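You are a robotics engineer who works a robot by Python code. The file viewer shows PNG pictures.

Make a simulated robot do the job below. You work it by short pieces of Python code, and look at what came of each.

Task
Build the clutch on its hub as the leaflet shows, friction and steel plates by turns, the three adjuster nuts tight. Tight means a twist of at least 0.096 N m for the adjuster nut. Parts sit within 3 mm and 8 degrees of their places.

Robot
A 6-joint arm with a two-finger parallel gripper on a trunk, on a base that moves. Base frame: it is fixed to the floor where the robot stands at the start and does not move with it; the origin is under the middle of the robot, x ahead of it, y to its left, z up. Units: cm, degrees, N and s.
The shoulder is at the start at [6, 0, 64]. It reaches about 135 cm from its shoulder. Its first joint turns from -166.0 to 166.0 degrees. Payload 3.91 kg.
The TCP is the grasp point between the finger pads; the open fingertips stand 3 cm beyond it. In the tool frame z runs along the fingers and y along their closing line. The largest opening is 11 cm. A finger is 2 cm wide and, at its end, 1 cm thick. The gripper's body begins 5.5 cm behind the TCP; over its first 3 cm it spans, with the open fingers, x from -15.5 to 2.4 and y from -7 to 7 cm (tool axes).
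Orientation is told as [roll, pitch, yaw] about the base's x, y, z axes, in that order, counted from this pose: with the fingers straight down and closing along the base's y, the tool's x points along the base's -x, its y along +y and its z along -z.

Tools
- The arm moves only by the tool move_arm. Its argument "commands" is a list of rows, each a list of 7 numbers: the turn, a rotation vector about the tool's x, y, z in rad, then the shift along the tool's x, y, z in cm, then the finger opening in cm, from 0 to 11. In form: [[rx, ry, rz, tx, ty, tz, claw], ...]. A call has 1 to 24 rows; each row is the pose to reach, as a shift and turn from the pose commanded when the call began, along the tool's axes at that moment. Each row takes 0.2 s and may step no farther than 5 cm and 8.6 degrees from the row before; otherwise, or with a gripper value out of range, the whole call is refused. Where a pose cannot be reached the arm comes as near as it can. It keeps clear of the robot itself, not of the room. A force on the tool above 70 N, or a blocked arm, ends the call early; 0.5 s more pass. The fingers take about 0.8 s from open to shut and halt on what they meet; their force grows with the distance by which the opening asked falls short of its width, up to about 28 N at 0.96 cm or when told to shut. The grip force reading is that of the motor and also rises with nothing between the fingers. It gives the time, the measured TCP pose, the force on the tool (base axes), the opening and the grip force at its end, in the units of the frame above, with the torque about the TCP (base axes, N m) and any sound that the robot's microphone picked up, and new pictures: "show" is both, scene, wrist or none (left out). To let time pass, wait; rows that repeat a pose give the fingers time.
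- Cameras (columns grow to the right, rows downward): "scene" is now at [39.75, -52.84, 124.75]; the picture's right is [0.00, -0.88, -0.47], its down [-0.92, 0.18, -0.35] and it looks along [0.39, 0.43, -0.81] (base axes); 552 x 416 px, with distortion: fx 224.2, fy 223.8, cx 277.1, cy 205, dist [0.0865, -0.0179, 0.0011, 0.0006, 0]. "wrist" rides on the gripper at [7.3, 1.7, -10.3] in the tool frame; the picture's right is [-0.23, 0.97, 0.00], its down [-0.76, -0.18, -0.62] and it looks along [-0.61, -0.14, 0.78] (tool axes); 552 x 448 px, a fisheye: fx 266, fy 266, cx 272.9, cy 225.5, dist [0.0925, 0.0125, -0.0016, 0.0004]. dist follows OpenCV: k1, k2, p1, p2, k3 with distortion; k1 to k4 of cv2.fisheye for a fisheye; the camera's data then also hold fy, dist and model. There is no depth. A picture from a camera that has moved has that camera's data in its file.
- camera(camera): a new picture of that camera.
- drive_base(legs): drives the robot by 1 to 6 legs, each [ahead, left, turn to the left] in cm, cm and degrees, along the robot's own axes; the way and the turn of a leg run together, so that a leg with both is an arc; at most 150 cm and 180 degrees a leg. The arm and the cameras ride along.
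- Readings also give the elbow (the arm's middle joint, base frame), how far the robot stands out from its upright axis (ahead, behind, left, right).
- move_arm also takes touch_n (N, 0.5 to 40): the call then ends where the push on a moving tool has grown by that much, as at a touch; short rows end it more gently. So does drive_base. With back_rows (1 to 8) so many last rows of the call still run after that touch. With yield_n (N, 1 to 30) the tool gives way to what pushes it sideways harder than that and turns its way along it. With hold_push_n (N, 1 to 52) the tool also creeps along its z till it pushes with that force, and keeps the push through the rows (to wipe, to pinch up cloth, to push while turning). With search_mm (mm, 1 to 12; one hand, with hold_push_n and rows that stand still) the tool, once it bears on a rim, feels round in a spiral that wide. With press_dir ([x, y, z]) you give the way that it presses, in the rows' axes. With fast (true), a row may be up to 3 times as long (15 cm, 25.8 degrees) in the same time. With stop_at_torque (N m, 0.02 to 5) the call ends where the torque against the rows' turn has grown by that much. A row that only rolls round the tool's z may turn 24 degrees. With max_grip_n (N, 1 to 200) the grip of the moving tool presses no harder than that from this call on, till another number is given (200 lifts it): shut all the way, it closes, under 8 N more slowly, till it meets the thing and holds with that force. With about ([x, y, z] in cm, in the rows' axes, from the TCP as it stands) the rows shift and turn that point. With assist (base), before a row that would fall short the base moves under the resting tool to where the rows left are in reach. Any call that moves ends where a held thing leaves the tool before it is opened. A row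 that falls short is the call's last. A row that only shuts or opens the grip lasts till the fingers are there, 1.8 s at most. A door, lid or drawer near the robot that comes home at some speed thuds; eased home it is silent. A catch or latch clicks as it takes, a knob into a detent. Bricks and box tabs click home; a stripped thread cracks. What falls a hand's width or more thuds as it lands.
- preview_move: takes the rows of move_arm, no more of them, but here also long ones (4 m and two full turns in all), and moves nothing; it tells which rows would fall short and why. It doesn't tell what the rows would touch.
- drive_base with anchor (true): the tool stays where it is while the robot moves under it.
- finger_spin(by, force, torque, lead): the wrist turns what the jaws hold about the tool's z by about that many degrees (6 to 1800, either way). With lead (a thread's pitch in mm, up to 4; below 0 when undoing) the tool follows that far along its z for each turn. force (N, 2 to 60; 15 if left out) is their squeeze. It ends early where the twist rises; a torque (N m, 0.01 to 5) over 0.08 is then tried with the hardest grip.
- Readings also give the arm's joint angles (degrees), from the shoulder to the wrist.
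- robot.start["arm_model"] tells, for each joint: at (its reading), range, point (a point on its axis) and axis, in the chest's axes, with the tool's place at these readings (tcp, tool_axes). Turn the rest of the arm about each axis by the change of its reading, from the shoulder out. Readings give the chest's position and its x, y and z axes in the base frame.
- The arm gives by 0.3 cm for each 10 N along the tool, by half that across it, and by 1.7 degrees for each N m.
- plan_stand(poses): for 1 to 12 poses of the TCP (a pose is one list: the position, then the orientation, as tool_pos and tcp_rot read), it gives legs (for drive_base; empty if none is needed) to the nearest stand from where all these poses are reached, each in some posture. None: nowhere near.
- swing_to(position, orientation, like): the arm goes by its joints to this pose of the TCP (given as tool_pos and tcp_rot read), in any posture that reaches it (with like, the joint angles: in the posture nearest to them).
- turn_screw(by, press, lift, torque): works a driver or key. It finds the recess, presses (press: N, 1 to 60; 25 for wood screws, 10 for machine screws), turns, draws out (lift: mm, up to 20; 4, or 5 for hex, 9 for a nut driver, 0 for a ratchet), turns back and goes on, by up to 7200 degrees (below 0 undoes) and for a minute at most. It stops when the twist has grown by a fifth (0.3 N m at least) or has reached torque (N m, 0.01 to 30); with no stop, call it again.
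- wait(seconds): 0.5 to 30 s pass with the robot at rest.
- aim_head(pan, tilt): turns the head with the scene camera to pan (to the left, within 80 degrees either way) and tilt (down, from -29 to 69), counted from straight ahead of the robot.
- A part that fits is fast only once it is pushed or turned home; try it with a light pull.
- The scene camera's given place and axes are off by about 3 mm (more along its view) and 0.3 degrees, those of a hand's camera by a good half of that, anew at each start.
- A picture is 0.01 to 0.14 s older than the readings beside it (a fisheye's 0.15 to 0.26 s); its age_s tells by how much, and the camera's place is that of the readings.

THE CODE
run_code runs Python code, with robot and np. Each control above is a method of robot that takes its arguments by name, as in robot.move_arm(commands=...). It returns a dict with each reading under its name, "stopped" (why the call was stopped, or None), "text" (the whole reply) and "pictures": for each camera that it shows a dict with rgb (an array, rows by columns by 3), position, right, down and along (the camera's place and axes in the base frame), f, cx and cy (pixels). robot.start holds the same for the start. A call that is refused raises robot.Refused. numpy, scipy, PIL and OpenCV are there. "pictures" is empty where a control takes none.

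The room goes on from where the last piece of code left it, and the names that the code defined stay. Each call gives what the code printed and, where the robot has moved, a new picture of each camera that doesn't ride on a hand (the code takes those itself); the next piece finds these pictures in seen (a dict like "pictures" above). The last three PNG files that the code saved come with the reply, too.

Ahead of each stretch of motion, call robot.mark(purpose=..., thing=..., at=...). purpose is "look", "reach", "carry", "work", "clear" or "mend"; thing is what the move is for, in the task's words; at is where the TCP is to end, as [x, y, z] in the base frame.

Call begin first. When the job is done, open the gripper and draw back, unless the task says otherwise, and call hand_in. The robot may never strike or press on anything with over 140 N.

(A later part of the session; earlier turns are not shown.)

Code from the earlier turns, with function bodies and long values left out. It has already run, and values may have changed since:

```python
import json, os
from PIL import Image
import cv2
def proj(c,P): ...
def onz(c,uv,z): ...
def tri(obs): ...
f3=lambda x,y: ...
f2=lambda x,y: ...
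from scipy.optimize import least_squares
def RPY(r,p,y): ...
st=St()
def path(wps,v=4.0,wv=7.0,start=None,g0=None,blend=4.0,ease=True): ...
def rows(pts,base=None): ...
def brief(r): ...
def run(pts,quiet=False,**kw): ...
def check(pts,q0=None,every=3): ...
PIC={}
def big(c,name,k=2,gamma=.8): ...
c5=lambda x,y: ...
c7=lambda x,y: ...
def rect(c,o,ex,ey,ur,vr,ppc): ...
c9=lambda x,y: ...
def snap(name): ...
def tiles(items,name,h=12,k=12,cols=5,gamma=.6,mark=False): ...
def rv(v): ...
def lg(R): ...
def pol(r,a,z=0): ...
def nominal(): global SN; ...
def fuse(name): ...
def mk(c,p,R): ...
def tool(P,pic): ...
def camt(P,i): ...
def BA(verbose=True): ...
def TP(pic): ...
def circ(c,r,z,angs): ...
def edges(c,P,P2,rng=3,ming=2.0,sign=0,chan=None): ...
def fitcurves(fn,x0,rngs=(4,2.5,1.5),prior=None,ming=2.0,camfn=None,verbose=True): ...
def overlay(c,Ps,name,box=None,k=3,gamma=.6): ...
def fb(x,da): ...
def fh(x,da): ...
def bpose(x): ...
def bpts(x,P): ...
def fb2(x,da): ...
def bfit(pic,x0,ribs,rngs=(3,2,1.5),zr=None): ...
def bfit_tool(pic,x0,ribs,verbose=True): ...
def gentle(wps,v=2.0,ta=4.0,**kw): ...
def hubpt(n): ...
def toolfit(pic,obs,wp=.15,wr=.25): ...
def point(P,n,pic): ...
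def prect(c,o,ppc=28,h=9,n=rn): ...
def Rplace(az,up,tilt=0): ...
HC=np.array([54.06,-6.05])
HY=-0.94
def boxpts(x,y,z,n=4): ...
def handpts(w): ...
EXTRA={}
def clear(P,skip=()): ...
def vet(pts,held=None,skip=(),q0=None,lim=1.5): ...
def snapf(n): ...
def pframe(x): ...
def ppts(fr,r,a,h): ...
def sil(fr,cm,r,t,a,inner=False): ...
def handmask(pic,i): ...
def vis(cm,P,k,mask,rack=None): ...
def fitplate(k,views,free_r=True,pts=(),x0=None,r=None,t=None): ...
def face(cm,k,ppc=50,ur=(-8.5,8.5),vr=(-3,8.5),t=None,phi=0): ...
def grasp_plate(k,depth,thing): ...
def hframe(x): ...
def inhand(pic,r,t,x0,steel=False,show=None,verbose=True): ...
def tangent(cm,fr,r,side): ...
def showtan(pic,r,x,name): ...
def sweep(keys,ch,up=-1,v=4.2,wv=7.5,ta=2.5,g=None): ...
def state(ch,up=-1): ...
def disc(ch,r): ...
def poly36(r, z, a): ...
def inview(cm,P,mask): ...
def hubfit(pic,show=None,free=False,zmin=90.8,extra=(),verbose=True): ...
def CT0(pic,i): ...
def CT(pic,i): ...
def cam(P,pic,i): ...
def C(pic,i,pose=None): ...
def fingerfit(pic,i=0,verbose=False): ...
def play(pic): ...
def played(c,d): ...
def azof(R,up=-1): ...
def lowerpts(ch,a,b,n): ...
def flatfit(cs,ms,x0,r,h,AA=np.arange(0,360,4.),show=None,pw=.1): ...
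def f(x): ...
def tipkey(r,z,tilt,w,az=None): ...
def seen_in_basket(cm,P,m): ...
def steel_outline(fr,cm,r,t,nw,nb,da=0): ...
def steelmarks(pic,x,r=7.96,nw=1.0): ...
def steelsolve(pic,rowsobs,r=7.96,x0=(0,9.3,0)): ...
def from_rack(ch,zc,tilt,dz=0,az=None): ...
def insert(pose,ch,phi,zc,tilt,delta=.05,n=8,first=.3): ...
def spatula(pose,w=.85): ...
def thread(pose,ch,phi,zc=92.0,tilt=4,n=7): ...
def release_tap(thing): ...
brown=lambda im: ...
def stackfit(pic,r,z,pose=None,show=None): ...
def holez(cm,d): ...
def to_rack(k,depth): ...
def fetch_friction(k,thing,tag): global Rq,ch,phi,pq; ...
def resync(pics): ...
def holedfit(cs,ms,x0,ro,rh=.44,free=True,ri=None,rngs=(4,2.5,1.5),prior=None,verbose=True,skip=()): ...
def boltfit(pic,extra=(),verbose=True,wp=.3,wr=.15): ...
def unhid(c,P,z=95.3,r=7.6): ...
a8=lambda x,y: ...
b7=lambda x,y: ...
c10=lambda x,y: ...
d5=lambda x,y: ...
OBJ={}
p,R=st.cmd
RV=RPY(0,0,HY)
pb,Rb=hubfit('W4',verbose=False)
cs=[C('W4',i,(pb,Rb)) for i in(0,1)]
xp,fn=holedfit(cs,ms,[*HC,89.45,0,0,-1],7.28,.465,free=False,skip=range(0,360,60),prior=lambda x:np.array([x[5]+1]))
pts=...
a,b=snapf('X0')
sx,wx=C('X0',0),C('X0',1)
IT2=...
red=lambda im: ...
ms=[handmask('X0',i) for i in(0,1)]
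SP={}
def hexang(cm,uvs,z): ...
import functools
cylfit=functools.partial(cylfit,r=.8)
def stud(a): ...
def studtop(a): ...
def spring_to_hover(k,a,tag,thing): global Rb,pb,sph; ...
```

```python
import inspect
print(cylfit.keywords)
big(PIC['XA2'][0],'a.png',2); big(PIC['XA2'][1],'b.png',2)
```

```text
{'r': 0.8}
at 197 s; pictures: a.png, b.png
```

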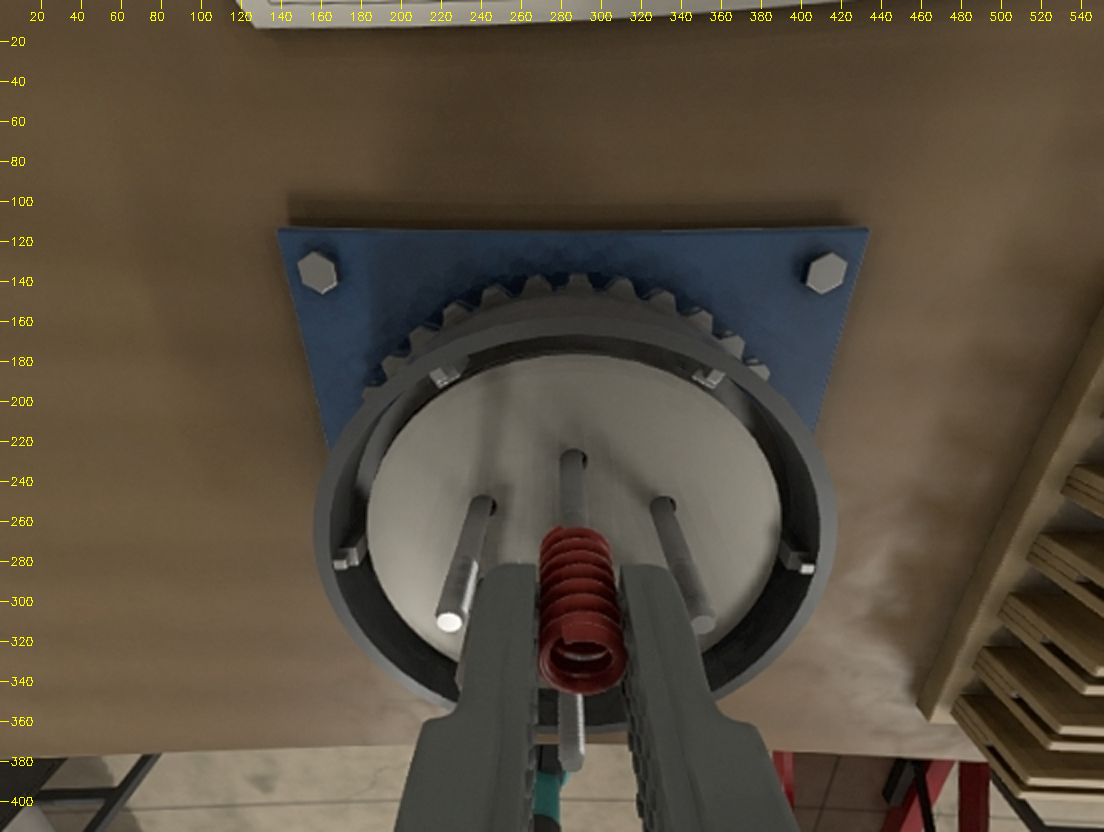

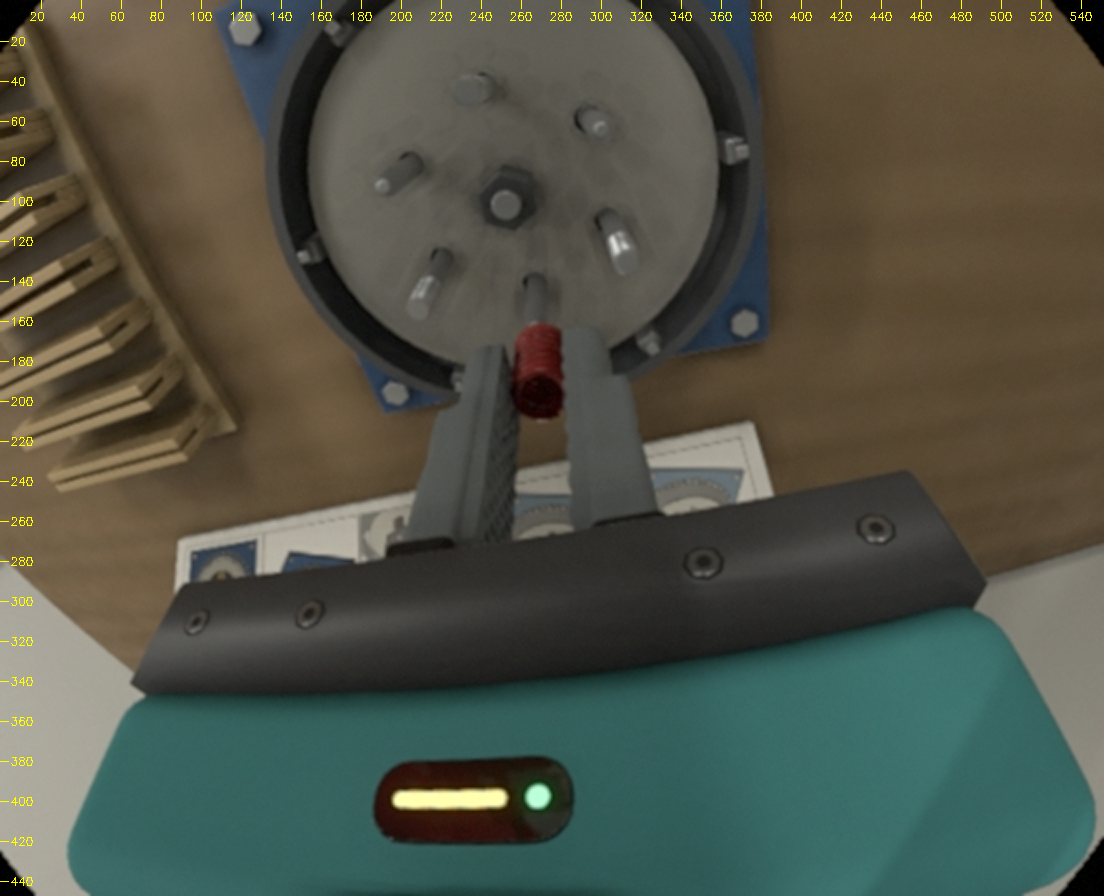

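```python
c0,c1=CT('XA2',0),CT('XA2',1)
print(tri([(c0,(290.3,329)),(c1,(269,197.5))]))
def sprdraw(pic,x,name,r=.8,h=2.9):
    it=[]
    for i in (0,1):
        c=CT(pic,i); P=[circ(x[:2],r,x[2],np.arange(0,360,15.)),circ(x[:2],r,x[2]-h,np.arange(0,360,15.))]
        u=proj(c,[x[0],x[1],x[2]-h/2])[0].astype(int); hh=55 if i==0 else 37; k=8 if i==0 else 12
        overlay(c,P,'t.png',(u[0]-int(hh*.65),u[1]-hh,u[0]+int(hh*.65),u[1]+hh),k,.6); t=np.array(Image.open('t.png')); it.append(cv2.copyMakeBorder(t,0,900-t.shape[0],0,0,cv2.BORDER_CONSTANT))
    Image.fromarray(np.hstack(it)).save(name); os.remove('t.png')
sprdraw('XA2',(0,0,4.45),'a.png')
```

```text
(array([-0.108, -0.04 ,  1.619]), [array([0.1, 0. ]), array([ 0.1, -0. ])])
at 197 s; pictures: a.png
```

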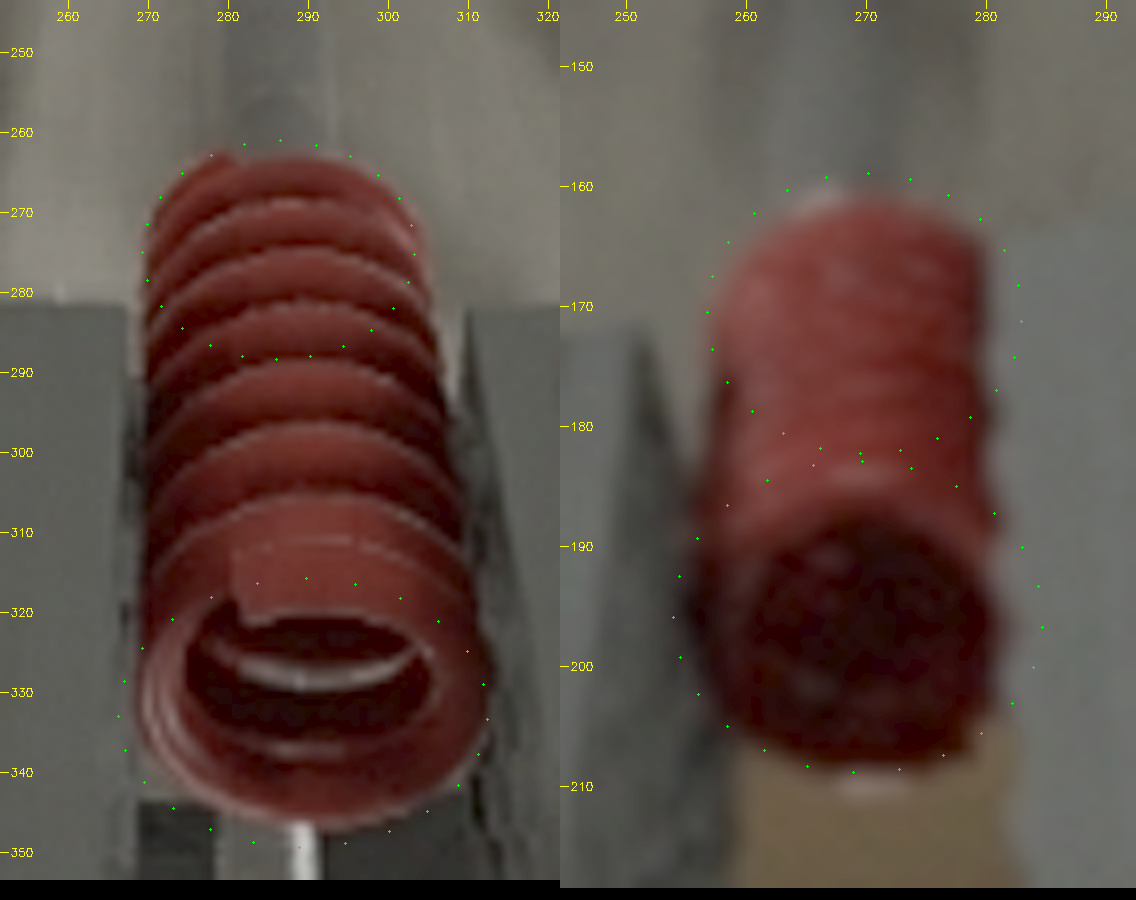

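```python
p=st.cmd[0]+[-.2,-.08,0]
robot.mark(purpose='carry',thing='spring 1',at=[p[0],p[1],93.9])
pts=path([((p[0],p[1],98.1),RV,0,.4),((p[0],p[1],96.9),RV,0,.4),((p[0],p[1],94.2),RV,0,.5),((p[0],p[1],93.7),RV,0,.25)],blend=.1,ease=False)
r=run(pts,touch_n=5); snapf('XA3'); big(PIC['XA3'][0],'a.png',2); big(PIC['XA3'][1],'b.png',2); print(fuse('XA3')[0], hubfit('XA3',verbose=False)[0])
```

```text
t 199.8 pos [57.4, -6.24, 93.8] rot [0.1, 0.1, -1.0] F [1.6, 1.4, 1.0] T [0.01, -0.03, 0.03] w 1.5 ff 28.2 q [6.9, -6.9, 0.0, 111.0, 0.0, 75.9, -6.0] stop stopped in row 12: the force on the tool changed by as much as was asked; the commanded pose now lies on the row's line, as far along as the tool got
   > joints allow a turn about the tool's z of: [170.0, -160.0]
   > stopped in row 12: the force on the tool changed by as much as was asked; the commanded pose now lies on the row's line, as far along as the tool got
[57.465 -6.194 93.832] [57.457 -6.247 93.858]
at 200 s; pictures: scene, a.png, b.png
```

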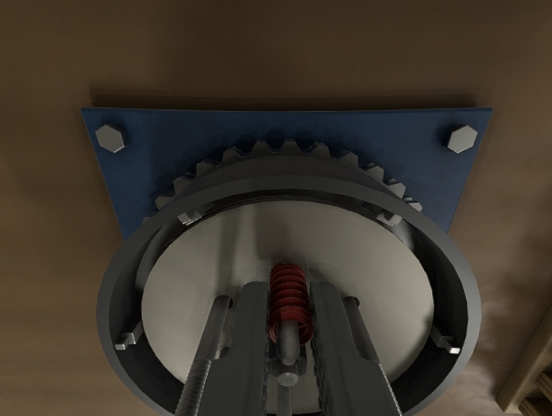

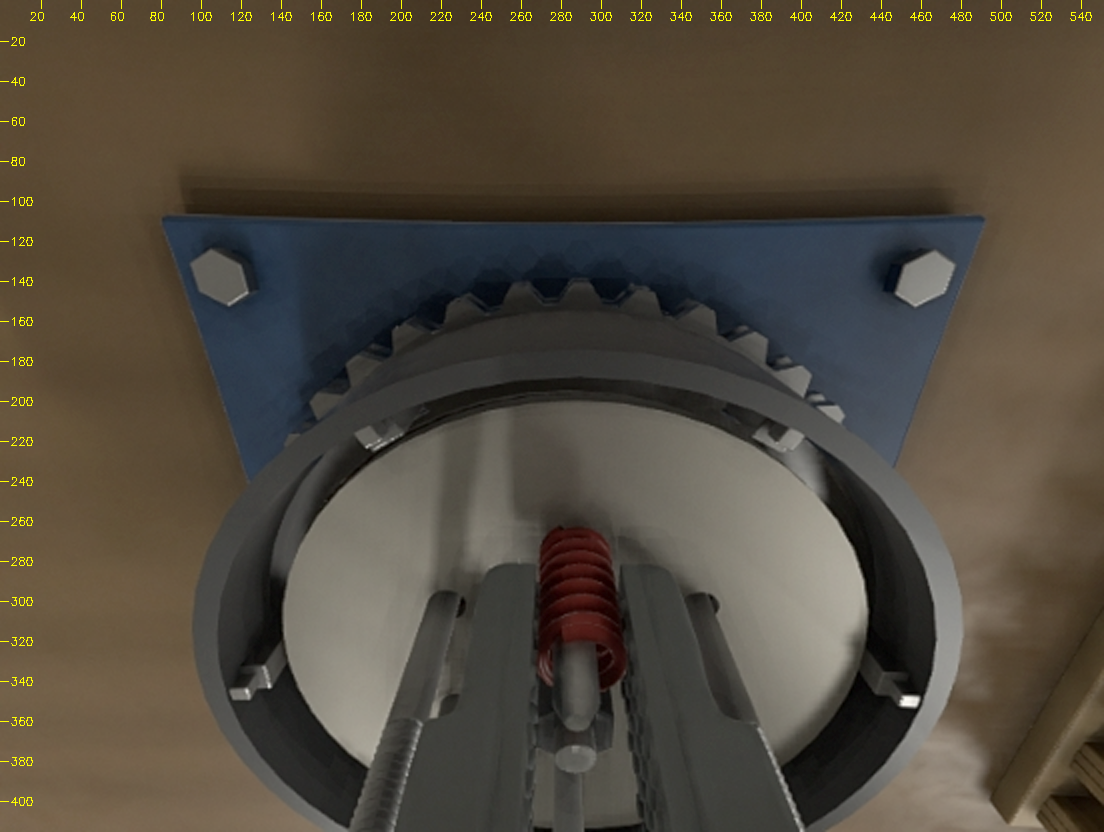

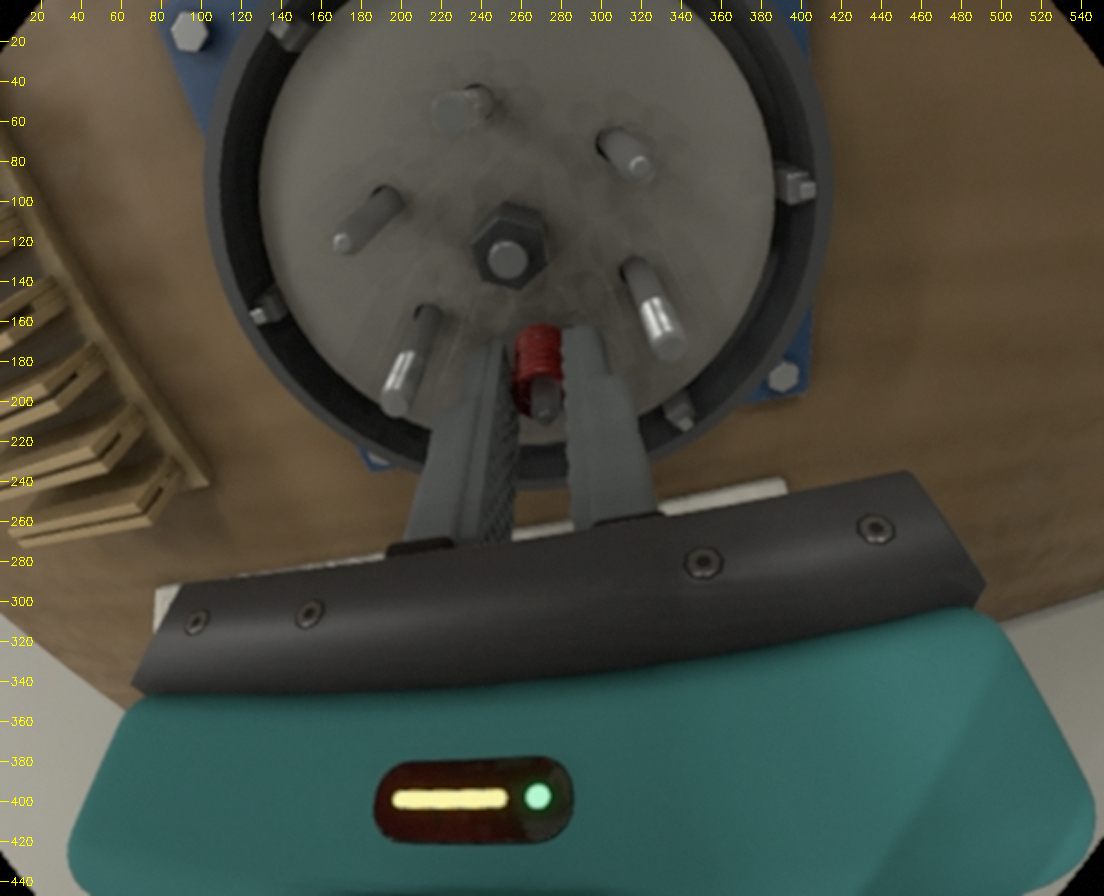

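```python
YAW={0:0,60:-25,120:25,180:0,240:-25,300:25}
def spring_next(k,a,tag,thing,prev):
    global pb,Rb,RH
    p,Rc=st.cmd
    robot.mark(purpose='clear',thing=prev,at=[p[0],p[1],98.3])
    run([(p,Rc,2.15)],quiet=True)
    gp=np.r_[SP[k][:2]+[-.06,0],89.5]
    robot.mark(purpose='reach',thing=thing,at=gp.tolist())
    pts=path([((p[0],p[1],98.6),Rc,2.15,3.0),(((p[0]+gp[0])/2,-24,98.6),RV,2.5),((gp[0],gp[1]+3,94),RV,2.5),((gp[0],gp[1],92.3),RV,2.5,3),(gp,RV,2.5,2)],v=4.5,blend=1.2)
    vet(pts,lim=.3)
    r=run(pts,quiet=True); r=run([(gp,RV,0)]); snapf(tag+'1'); assert 1.3<st.w<1.8
    RH=RPY(0,0,HY+YAW[a])
    hz=studtop(a)+.6+4.45; tg=np.r_[stud(a),hz]
    pts=path([(gp+[0,0,4.5],RV,0,2.5),(((gp[0]+tg[0])/2,-27,99.6),rv(.5*lg(RH@RV.T))@RV,0),((tg[0],tg[1],101),RH,0),(tg,RH,0,1.0)],v=4.5,blend=4); vet(pts,circ((0,0),.8,4.55,np.arange(0,360,45.)),lim=.45)
    robot.mark(purpose='carry',thing=thing,at=np.r_[stud(a),93.9].tolist())
    r=run(pts+[pts[-1]]); snapf(tag+'2')
    pb,Rb=hubfit(tag+'2',verbose=False); p2,_=boltfit(tag+'2',verbose=False); print('hand by rim',pb,'by bolts',p2,'fused',fuse(tag+'2')[0],'target',tg)
    sprdraw(tag+'2',(0,0,4.45),'a.png',r=.73); big(PIC[tag+'2'][1],'b.png',2)
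print(SP, EXTRA)
```

```text
{'A': array([ 47.404, -46.526,  85.02 ]), 'B': array([ 50.694, -47.669,  85.02 ]), 'C': array([ 46.959, -50.338,  85.02 ]), 'D': array([ 43.602, -51.348,  85.02 ]), 'E': array([ 40.95 , -56.831,  85.02 ]), 'F': array([ 51.171, -56.769,  85.02 ])} {}
at 200 s; pictures: none, as the robot has not moved
```

```python
spring_next('B',60,'XB','spring 2','spring 1')
```

```text
rows 15 q lo [  7.  -7.  99.   0.  72. -46.] hi [ 47.   7. 111.   0.  81.  -6.] max step 5.0
t 205.3 pos [50.79, -47.75, 89.78] rot [0.1, -0.3, -1.0] F [0.9, -0.1, 0.2] T [0.01, -0.04, -0.04] w 1.58 ff 28.0 q [47.0, 6.5, 0.0, 100.7, 0.4, 72.4, -46.1] stop None
   > mean force: [0.34, 0.39, -0.09]
   > joints allow a turn about the tool's z of: [210.0, -120.0]
   cmd-meas [-0.156  0.081 -0.28 ] [-0.095  0.302  0.06 ]
rows 16 q lo [  3.  -9.  98.   0.  72. -46.] hi [ 47.   7. 108.   0.  83.  22.] max step 7.3
t 209.4 pos [55.95, -2.87, 99.18] rot [0.1, 0.0, -25.8] F [0.3, -0.1, -0.3] T [0.0, -0.02, -0.03] w 1.58 ff 27.8 q [3.3, -9.2, 0.0, 107.6, 0.1, 81.5, 22.4] stop None
   > joints allow a turn about the tool's z of: [150.0, -190.0]
   cmd-meas [-0.034 -0.084  0.03 ] [-0.09   0.044 -0.14 ]
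hand by rim [55.982 -2.941 99.216] by bolts [56.073 -2.872 99.22 ] fused [55.99  -2.891 99.242] target [55.916 -2.954 99.21 ]
at 209 s; pictures: scene, a.png, b.png
```

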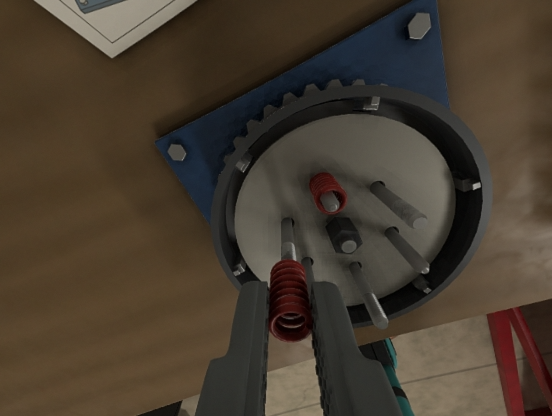

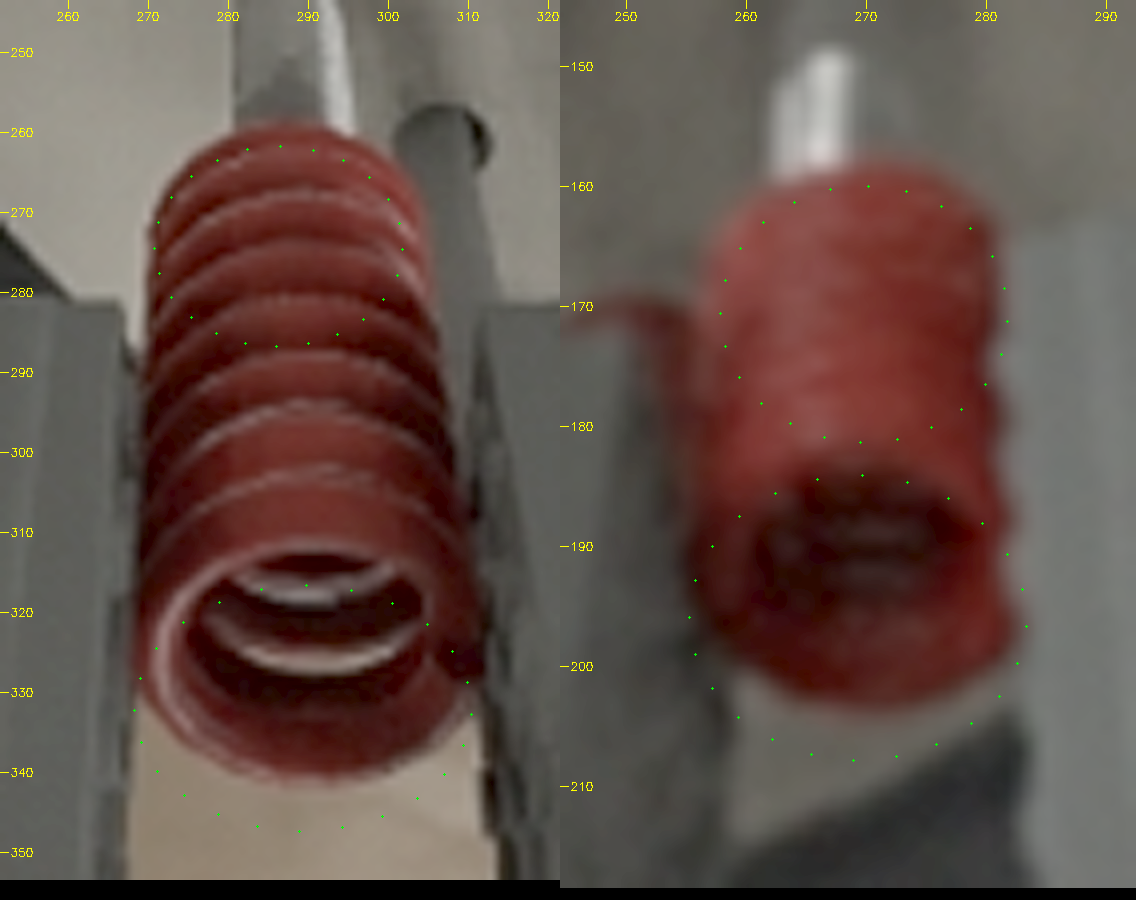

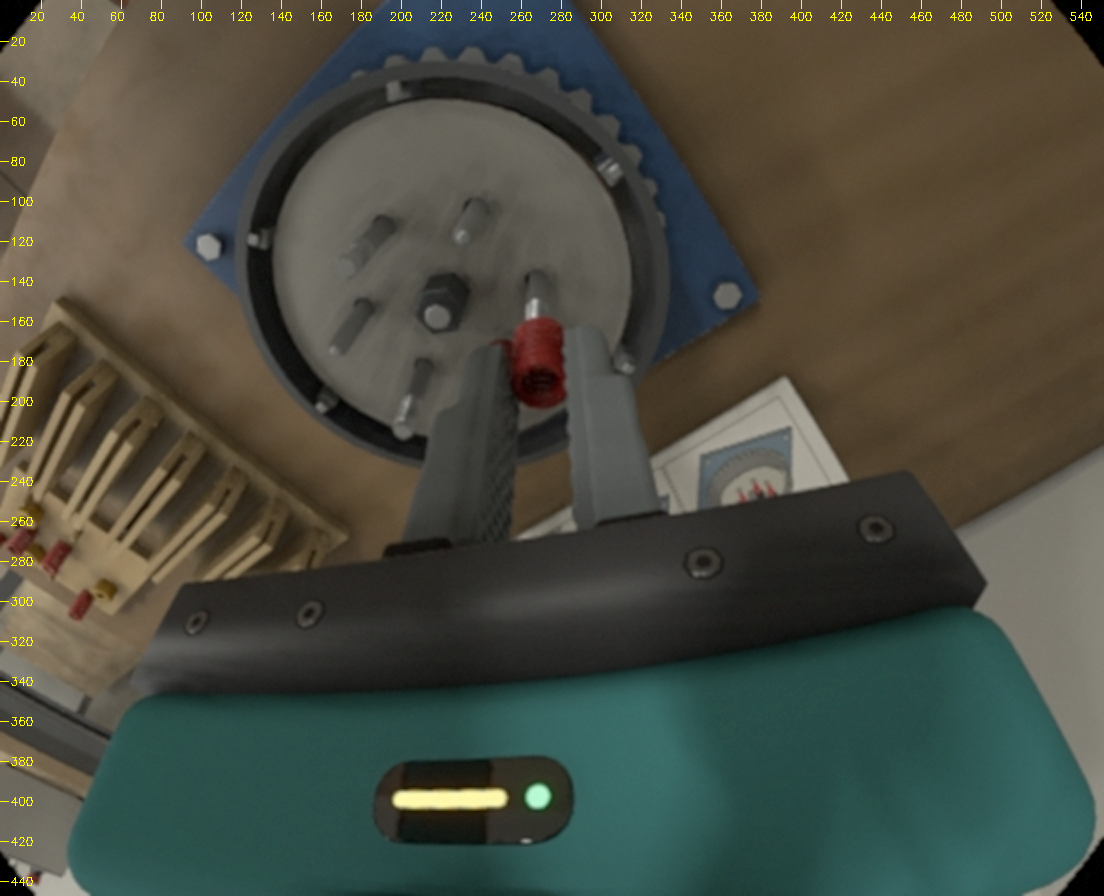

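```python
def spring_down(tag,thing,dxy,depth):
    p,Rc=st.cmd; p=p+[dxy[0],dxy[1],0]; ze=89.42+depth
    robot.mark(purpose='carry',thing=thing,at=[p[0],p[1],ze])
    pts=path([((p[0],p[1],p[2]-.25),Rc,0,.25),((p[0],p[1],p[2]-1.2),Rc,0,.35),((p[0],p[1],ze+.3),Rc,0,.5),((p[0],p[1],ze-.2),Rc,0,.25)],blend=.1,ease=False)
    r=run(pts,touch_n=5); snapf(tag+'3'); big(PIC[tag+'3'][0],'a.png',2); print(fuse(tag+'3')[0], hubfit(tag+'3',verbose=False)[0])
    return r
r=spring_down('XB','spring 2',(-.04,-.02),4.7)
```

```text
t 212.3 pos [56.02, -3.05, 94.12] rot [0.1, -0.1, -25.8] F [0.2, -0.7, 3.4] T [-0.02, -0.04, 0.0] w 1.58 ff 27.8 q [3.4, -8.8, 0.0, 112.4, 0.1, 76.1, 22.3] stop None
   > joints allow a turn about the tool's z of: [150.0, -190.0]
   cmd-meas [-0.144  0.076 -0.2  ] [-0.046  0.134 -0.14 ]
[55.964 -3.008 94.115] [55.941 -2.967 94.28 ]
at 212 s; pictures: scene, a.png
```

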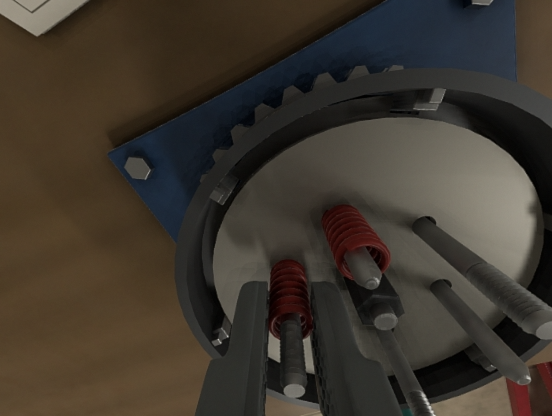

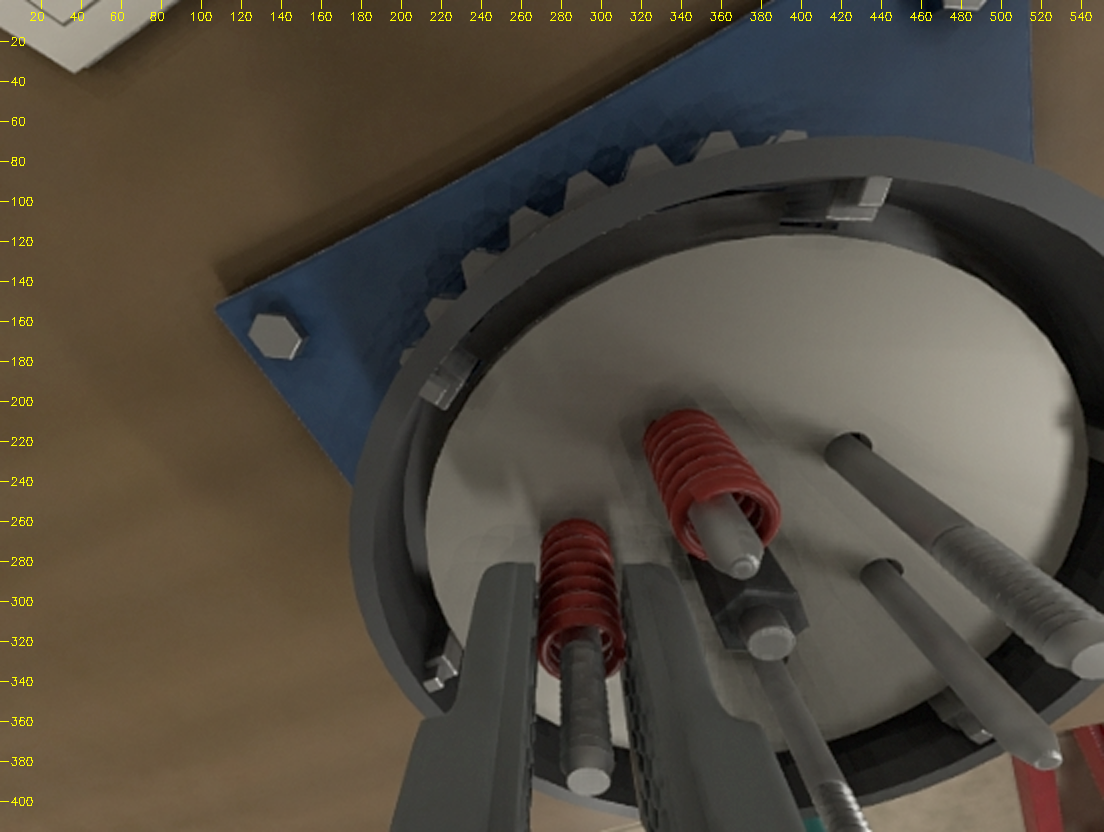

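```python
def inhand(pic):
    obs=[]
    for i,(x0,x1,y0,y1) in enumerate(((280,299,240,365),(264,276,145,225))):
        c=CT(pic,i); im=cv2.resize(c['rgb'][y0:y1,x0:x1].astype(np.float32),None,fx=1,fy=4,interpolation=cv2.INTER_CUBIC)
        m=((im[...,0]-im[...,1])/(im[...,0]+im[...,1]+12)>.22).mean(1)>.5; m=cv2.morphologyEx(m.astype(np.uint8)[:,None],cv2.MORPH_CLOSE,np.ones((60,1),np.uint8))[:,0]
        from scipy.ndimage import label
        L,n=label(m); k=L[int(((300,185)[i]-y0)*4)]; w=np.where(L==k)[0]; obs+= [y0+w[0]/4-.5,y0+(w[-1]+1)/4-.5]
    def res(x):
        o=[]
        for i in(0,1):
            uv=proj(CT(pic,i),np.vstack([circ((x[0],0),.76,x[1]-h,np.arange(0,360,5.)) for h in(0.08,x[2]-.08)])); o+=[uv[:,1].min(),uv[:,1].max()]
        return np.r_[np.array(o)-obs,(x[2]-2.85)*3]
    o=least_squares(res,[0,4.5,2.85]); print('in hand x,z,h',o.x,'res',o.fun.round(1)); return o.x
inhand('XA2'); inhand('XB2')
spring_next('C',120,'XC','spring 3','spring 2'); ih=inhand('XC2')
```

```text
in hand x,z,h [-0.071  4.303  2.8  ] res [-0.   0.  -0.   0.  -0.2]
in hand x,z,h [0.039 4.677 2.912] res [ 0.4 -0.4 -0.8  0.9  0.2]
rows 17 q lo [  4. -10.  99.   0.  72. -50.] hi [ 51.   7. 112.   0.  81.  22.] max step 10.0
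t 218.5 pos [47.05, -50.32, 89.66] rot [0.0, -0.2, -1.0] F [0.2, 2.3, 0.3] T [0.07, -0.01, 0.02] w 1.61 ff 28.3 q [51.0, 6.3, 0.0, 101.2, 0.2, 72.3, -50.1] stop None
   > mean force: [-0.41, 1.62, 0.12]
   > joints allow a turn about the tool's z of: [220.0, -120.0]
   cmd-meas [-0.151 -0.018 -0.16 ] [0.003 0.2   0.06 ]
rows 18 q lo [  4. -13.  99.   0.  72. -50.] hi [ 51.   6. 112.   0.  83. -28.] max step 5.3
t 223.0 pos [52.52, -2.81, 98.36] rot [-0.3, 0.0, 24.1] F [0.3, 0.2, -0.5] T [0.02, 0.01, -0.01] w 1.6 ff 27.6 q [3.3, -12.6, 0.0, 111.4, -0.2, 81.0, -27.3] stop None
   > joints allow a turn about the tool's z of: [200.0, -140.0]
   cmd-meas [-0.213 -0.084 -0.05 ] [ 0.274  0.122 -0.04 ]
hand by rim [52.471 -2.86  98.396] by bolts [52.486 -2.739 98.465] fused [52.465 -2.794 98.415] target [52.307 -2.894 98.31 ]
in hand x,z,h [0.314 4.585 3.395] res [ 1.5 -1.1 -2.3  2.6  1.6]
at 223 s; pictures: scene, a.png, b.png
```

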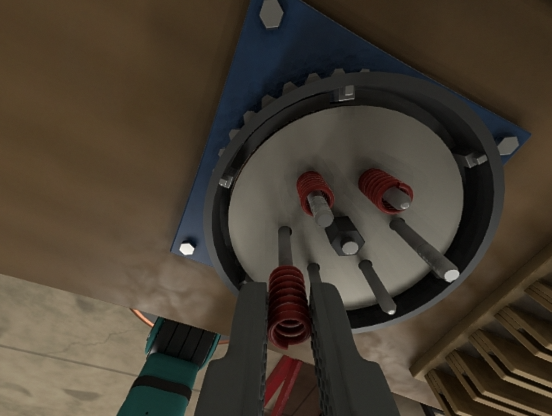

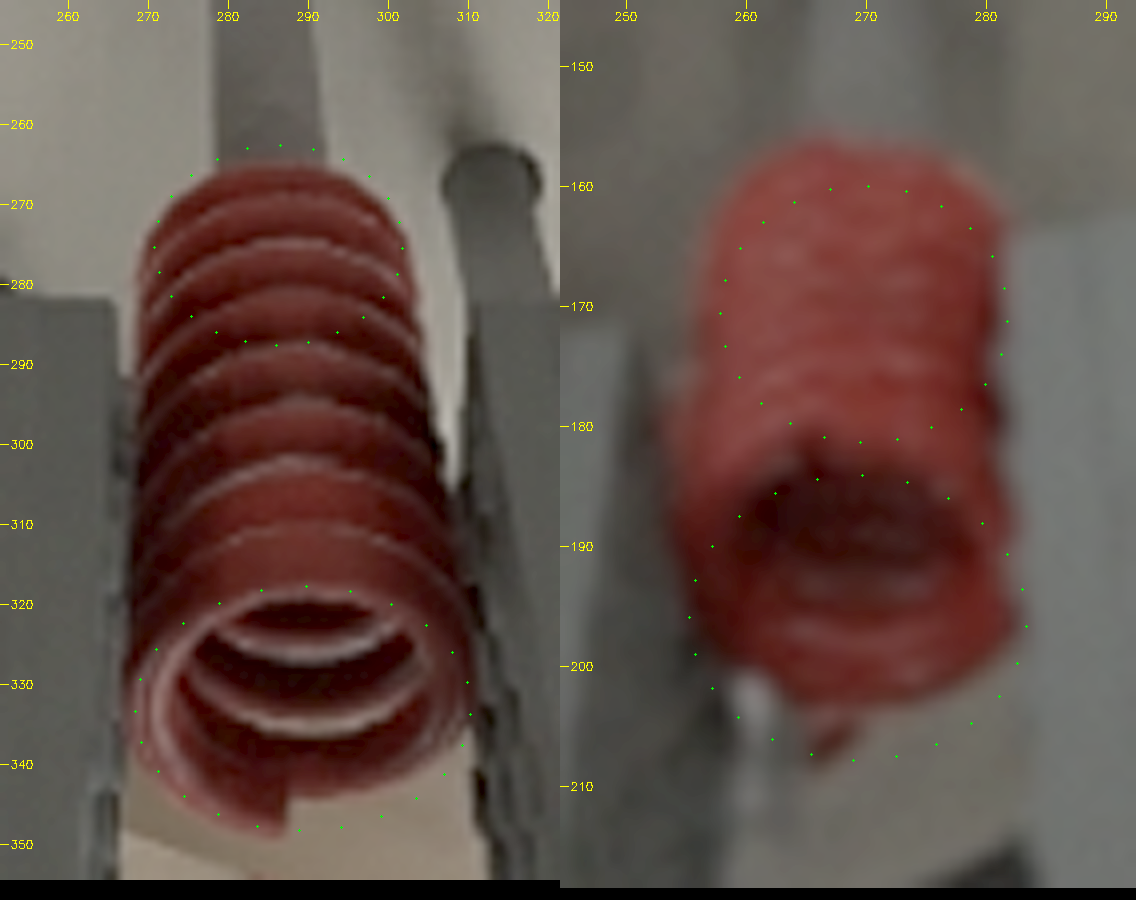

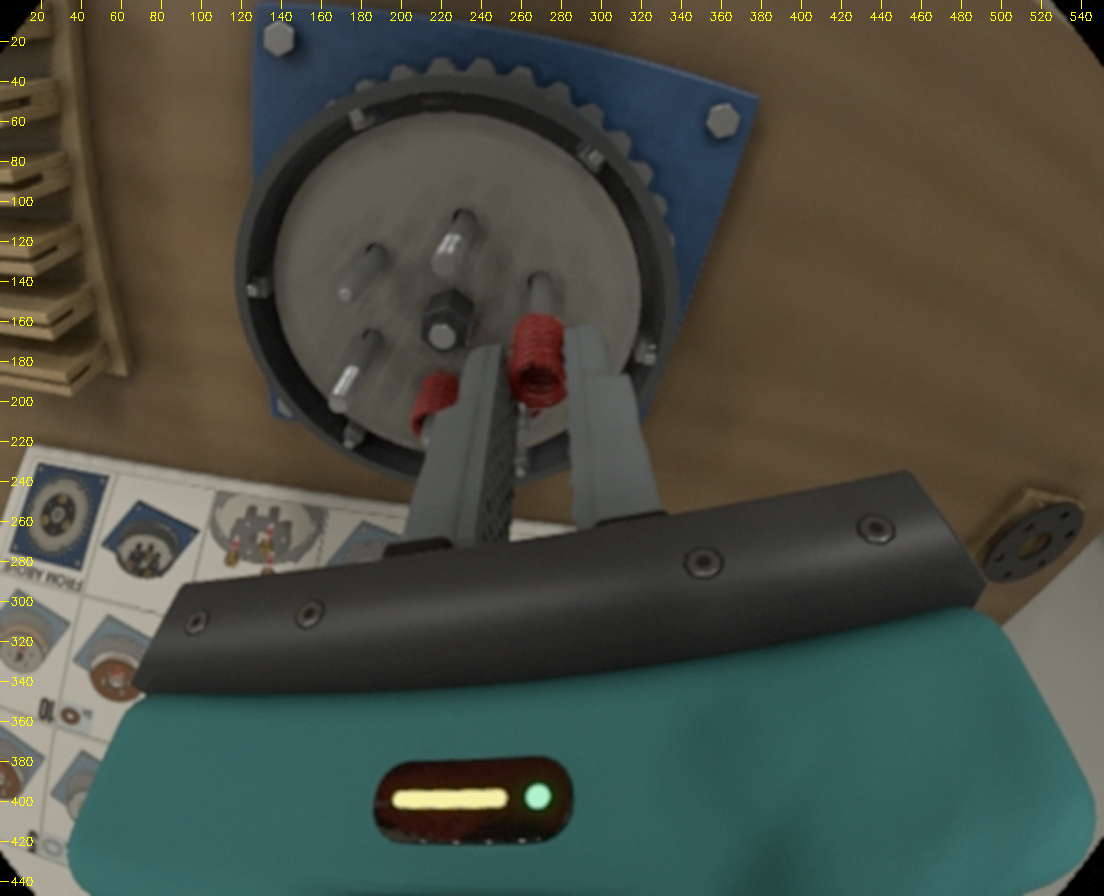

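```python
r=spring_down('XC','spring 3',(.08,.04),4.6)
```

```text
t 225.8 pos [52.49, -2.81, 94.05] rot [-0.2, 0.0, 24.1] F [-0.1, 1.0, 3.4] T [0.02, -0.01, 0.01] w 1.6 ff 28.2 q [3.5, -12.1, 0.0, 115.6, -0.2, 76.3, -27.4] stop None
   > joints allow a turn about the tool's z of: [200.0, -140.0]
   cmd-meas [-0.103 -0.044 -0.23 ] [ 0.183  0.082 -0.04 ]
[52.453 -2.862 93.969] [52.503 -2.936 94.036]
at 226 s; pictures: scene, a.png
```

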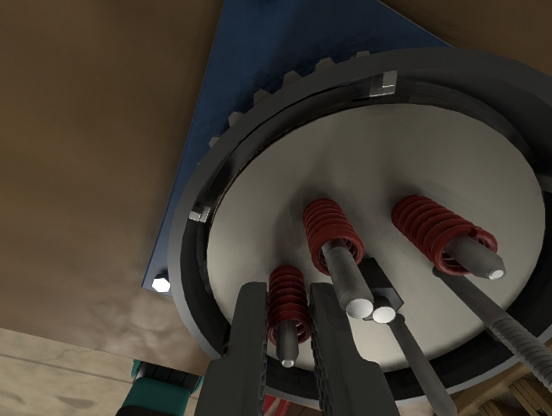

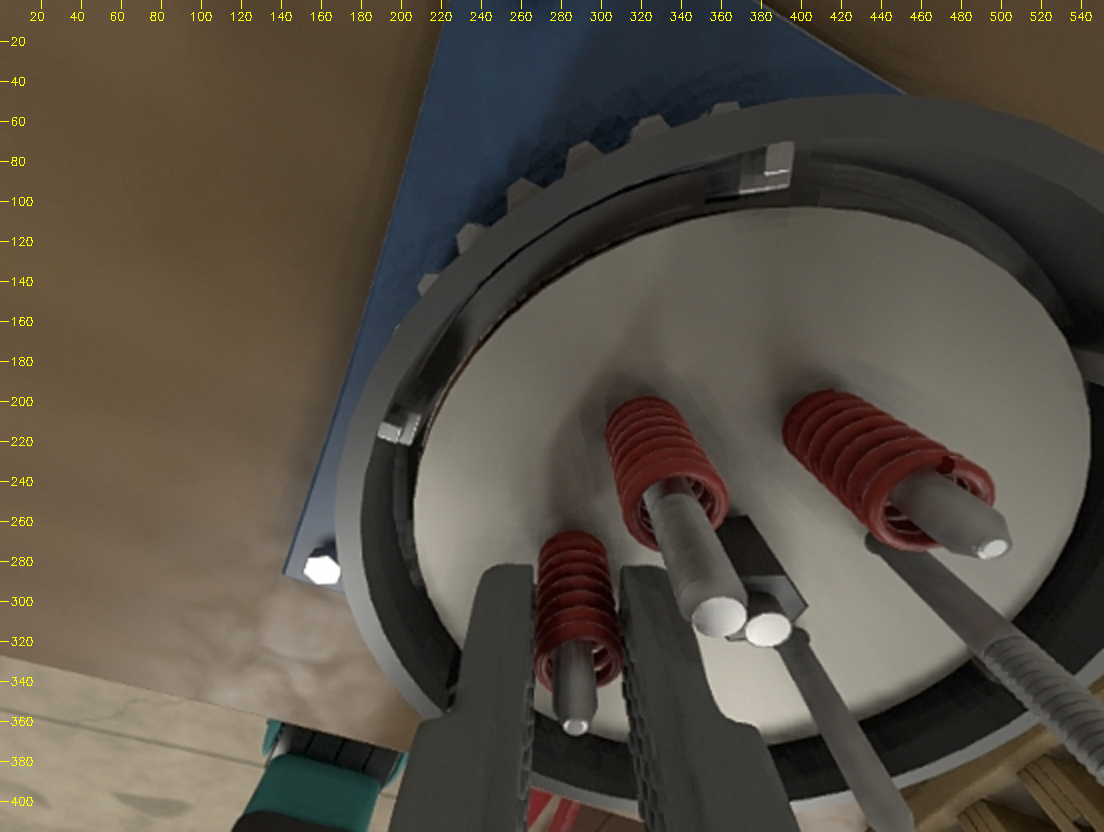

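```python
for k in 'DEF': SP[k][0]-=.07
spring_next('D',180,'XD','spring 4','spring 3'); ih=inhand('XD2')
```

```text
rows 17 q lo [  4. -13. 101.  -0.  72. -53.] hi [ 54.   5. 116.   0.  81. -28.] max step 5.4
t 231.3 pos [43.67, -51.39, 89.66] rot [0.1, 0.1, -0.8] F [-0.3, -0.6, 1.2] T [-0.01, -0.01, 0.01] w 1.59 ff 28.5 q [53.8, 5.2, 0.0, 102.6, 0.0, 72.1, -53.0] stop None
   > mean force: [0.11, 0.13, 0.59]
   > joints allow a turn about the tool's z of: [220.0, -120.0]
   cmd-meas [-0.198  0.042 -0.16 ] [-0.102 -0.098 -0.14 ]
rows 16 q lo [  8. -14. 100.   0.  72. -53.] hi [ 54.   5. 112.   0.  84.  -7.] max step 5.6
t 235.4 pos [50.77, -5.84, 99.32] rot [0.1, 0.1, -0.8] F [-0.6, 0.0, -0.3] T [0.0, 0.03, -0.02] w 1.59 ff 28.5 q [7.6, -14.2, 0.0, 111.8, 0.0, 82.3, -6.8] stop None
   > joints allow a turn about the tool's z of: [170.0, -160.0]
   cmd-meas [-0.32  -0.151 -0.11 ] [-0.102 -0.098 -0.14 ]
hand by rim [50.618 -5.958 99.227] by bolts [50.579 -5.947 99.315] fused [50.592 -5.912 99.286] target [50.45  -5.991 99.21 ]
in hand x,z,h [0.143 4.438 2.778] res [-0.1  0.1  0.1 -0.1 -0.2]
at 235 s; pictures: scene, a.png, b.png
```

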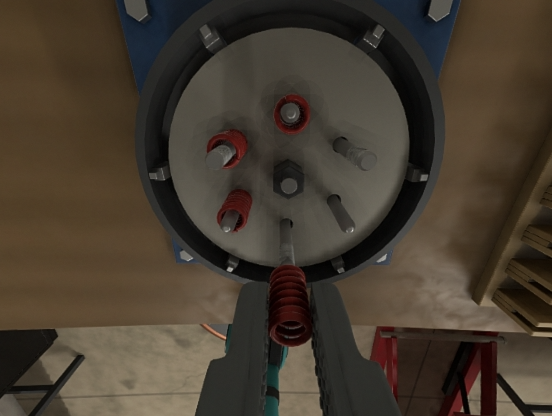

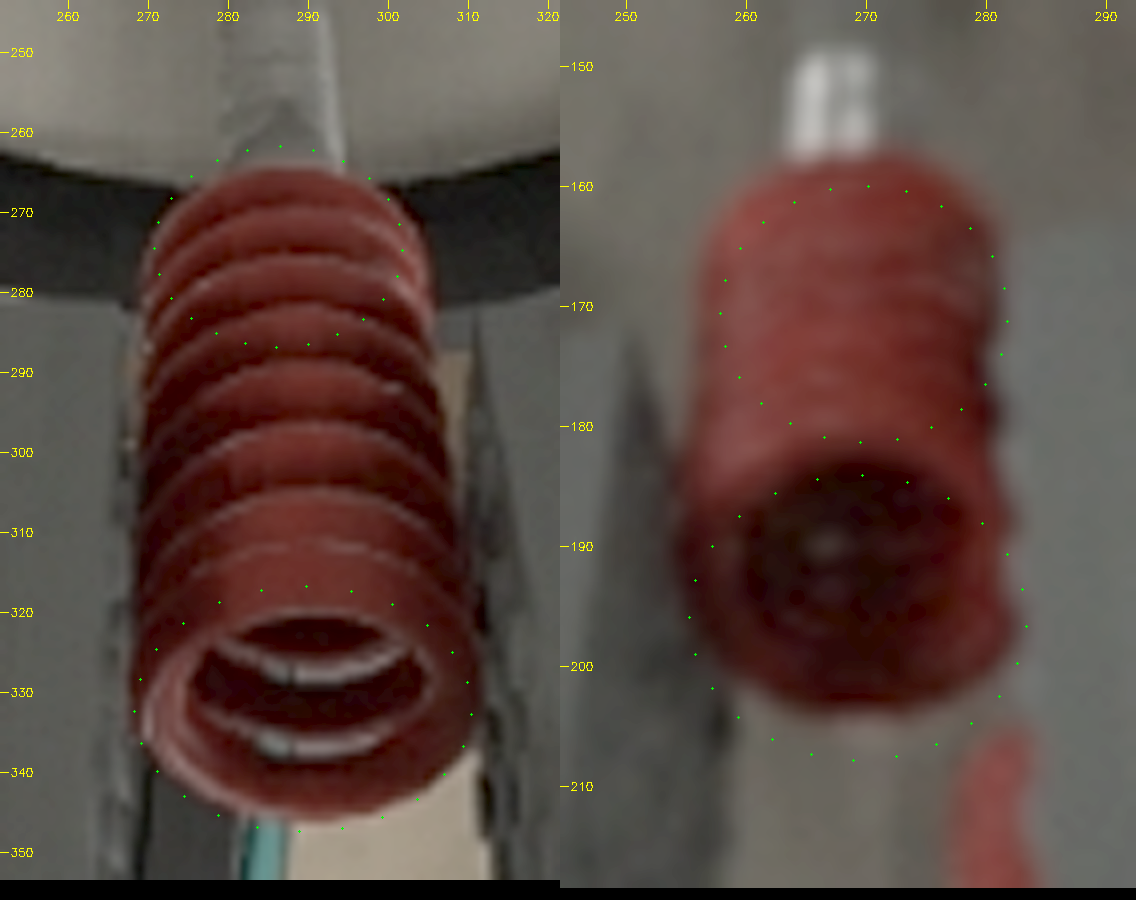

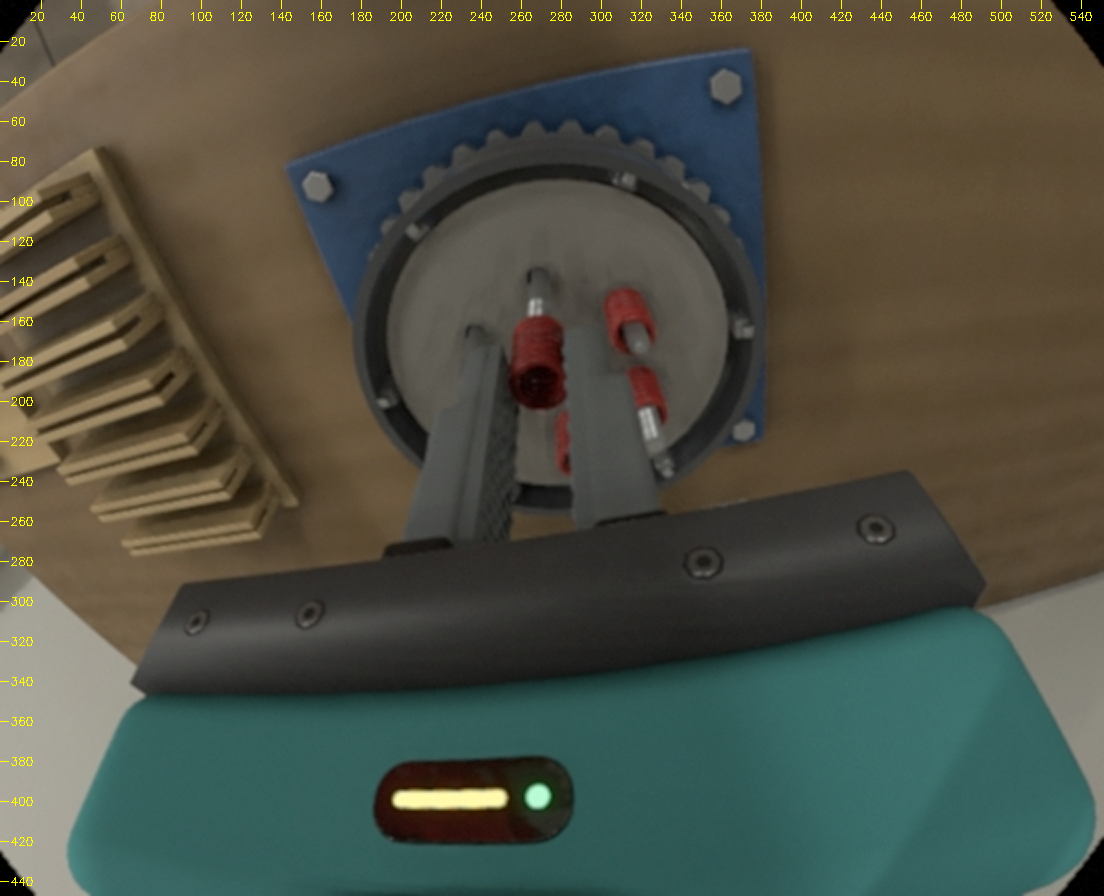

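```python
r=spring_down('XD','spring 4',(.04,-.02),4.5)
if st.p[2]<94.3:
    big(PIC['XD3'][0],'c.png',1)
    spring_next('E',240,'XE','spring 5','spring 4'); ih=inhand('XE2')
```

```text
t 239.0 pos [50.61, -5.96, 94.05] rot [0.1, 0.1, -0.8] F [-0.3, 0.6, 0.2] T [0.0, 0.0, 0.03] w 1.59 ff 28.0 q [7.7, -13.6, 0.0, 116.9, 0.0, 76.7, -6.9] stop stopped in row 14: the force on the tool changed by as much as was asked; the commanded pose now lies on the row's line, as far along as the tool got
   > joints allow a turn about the tool's z of: [180.0, -160.0]
   > stopped in row 14: the force on the tool changed by as much as was asked; the commanded pose now lies on the row's line, as far along as the tool got
[50.597 -5.98  94.066] [50.606 -6.038 94.003]
rows 18 q lo [  8. -14.  97.   0.  73. -58.] hi [ 59.   8. 117.   0.  82.  -7.] max step 5.4
t 244.9 pos [40.82, -56.94, 89.6] rot [-0.2, -0.3, -1.2] F [-0.1, -0.1, -0.4] T [0.02, -0.01, 0.05] w 1.6 ff 28.1 q [58.8, 7.8, 0.0, 99.3, 0.3, 72.4, -57.6] stop None
   > mean force: [-0.1, 0.03, 0.44]
   > joints allow a turn about the tool's z of: [230.0, -110.0]
   cmd-meas [ 0.     0.109 -0.1  ] [0.206 0.296 0.261]
rows 18 q lo [ 11. -12.  97.  -0.  72. -58.] hi [ 59.   8. 111.   0.  83.  15.] max step 8.3
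t 249.7 pos [52.24, -9.33, 98.43] rot [-0.1, -0.3, -26.0] F [-0.4, 0.0, 0.8] T [0.0, 0.0, -0.02] w 1.6 ff 28.4 q [11.3, -12.2, 0.0, 111.1, -0.1, 80.6, 14.6] stop None
   > joints allow a turn about the tool's z of: [150.0, -180.0]
   cmd-meas [-0.036  0.184 -0.12 ] [0.221 0.226 0.06 ]
hand by rim [52.187 -9.203 98.297] by bolts [52.228 -9.143 98.51 ] fused [52.229 -9.266 98.351] target [52.204 -9.146 98.31 ]
in hand x,z,h [-0.165  4.529  2.925] res [ 0.4 -0.3 -0.7  0.8  0.2]
at 250 s; pictures: scene, c.png, a.png, b.png
```

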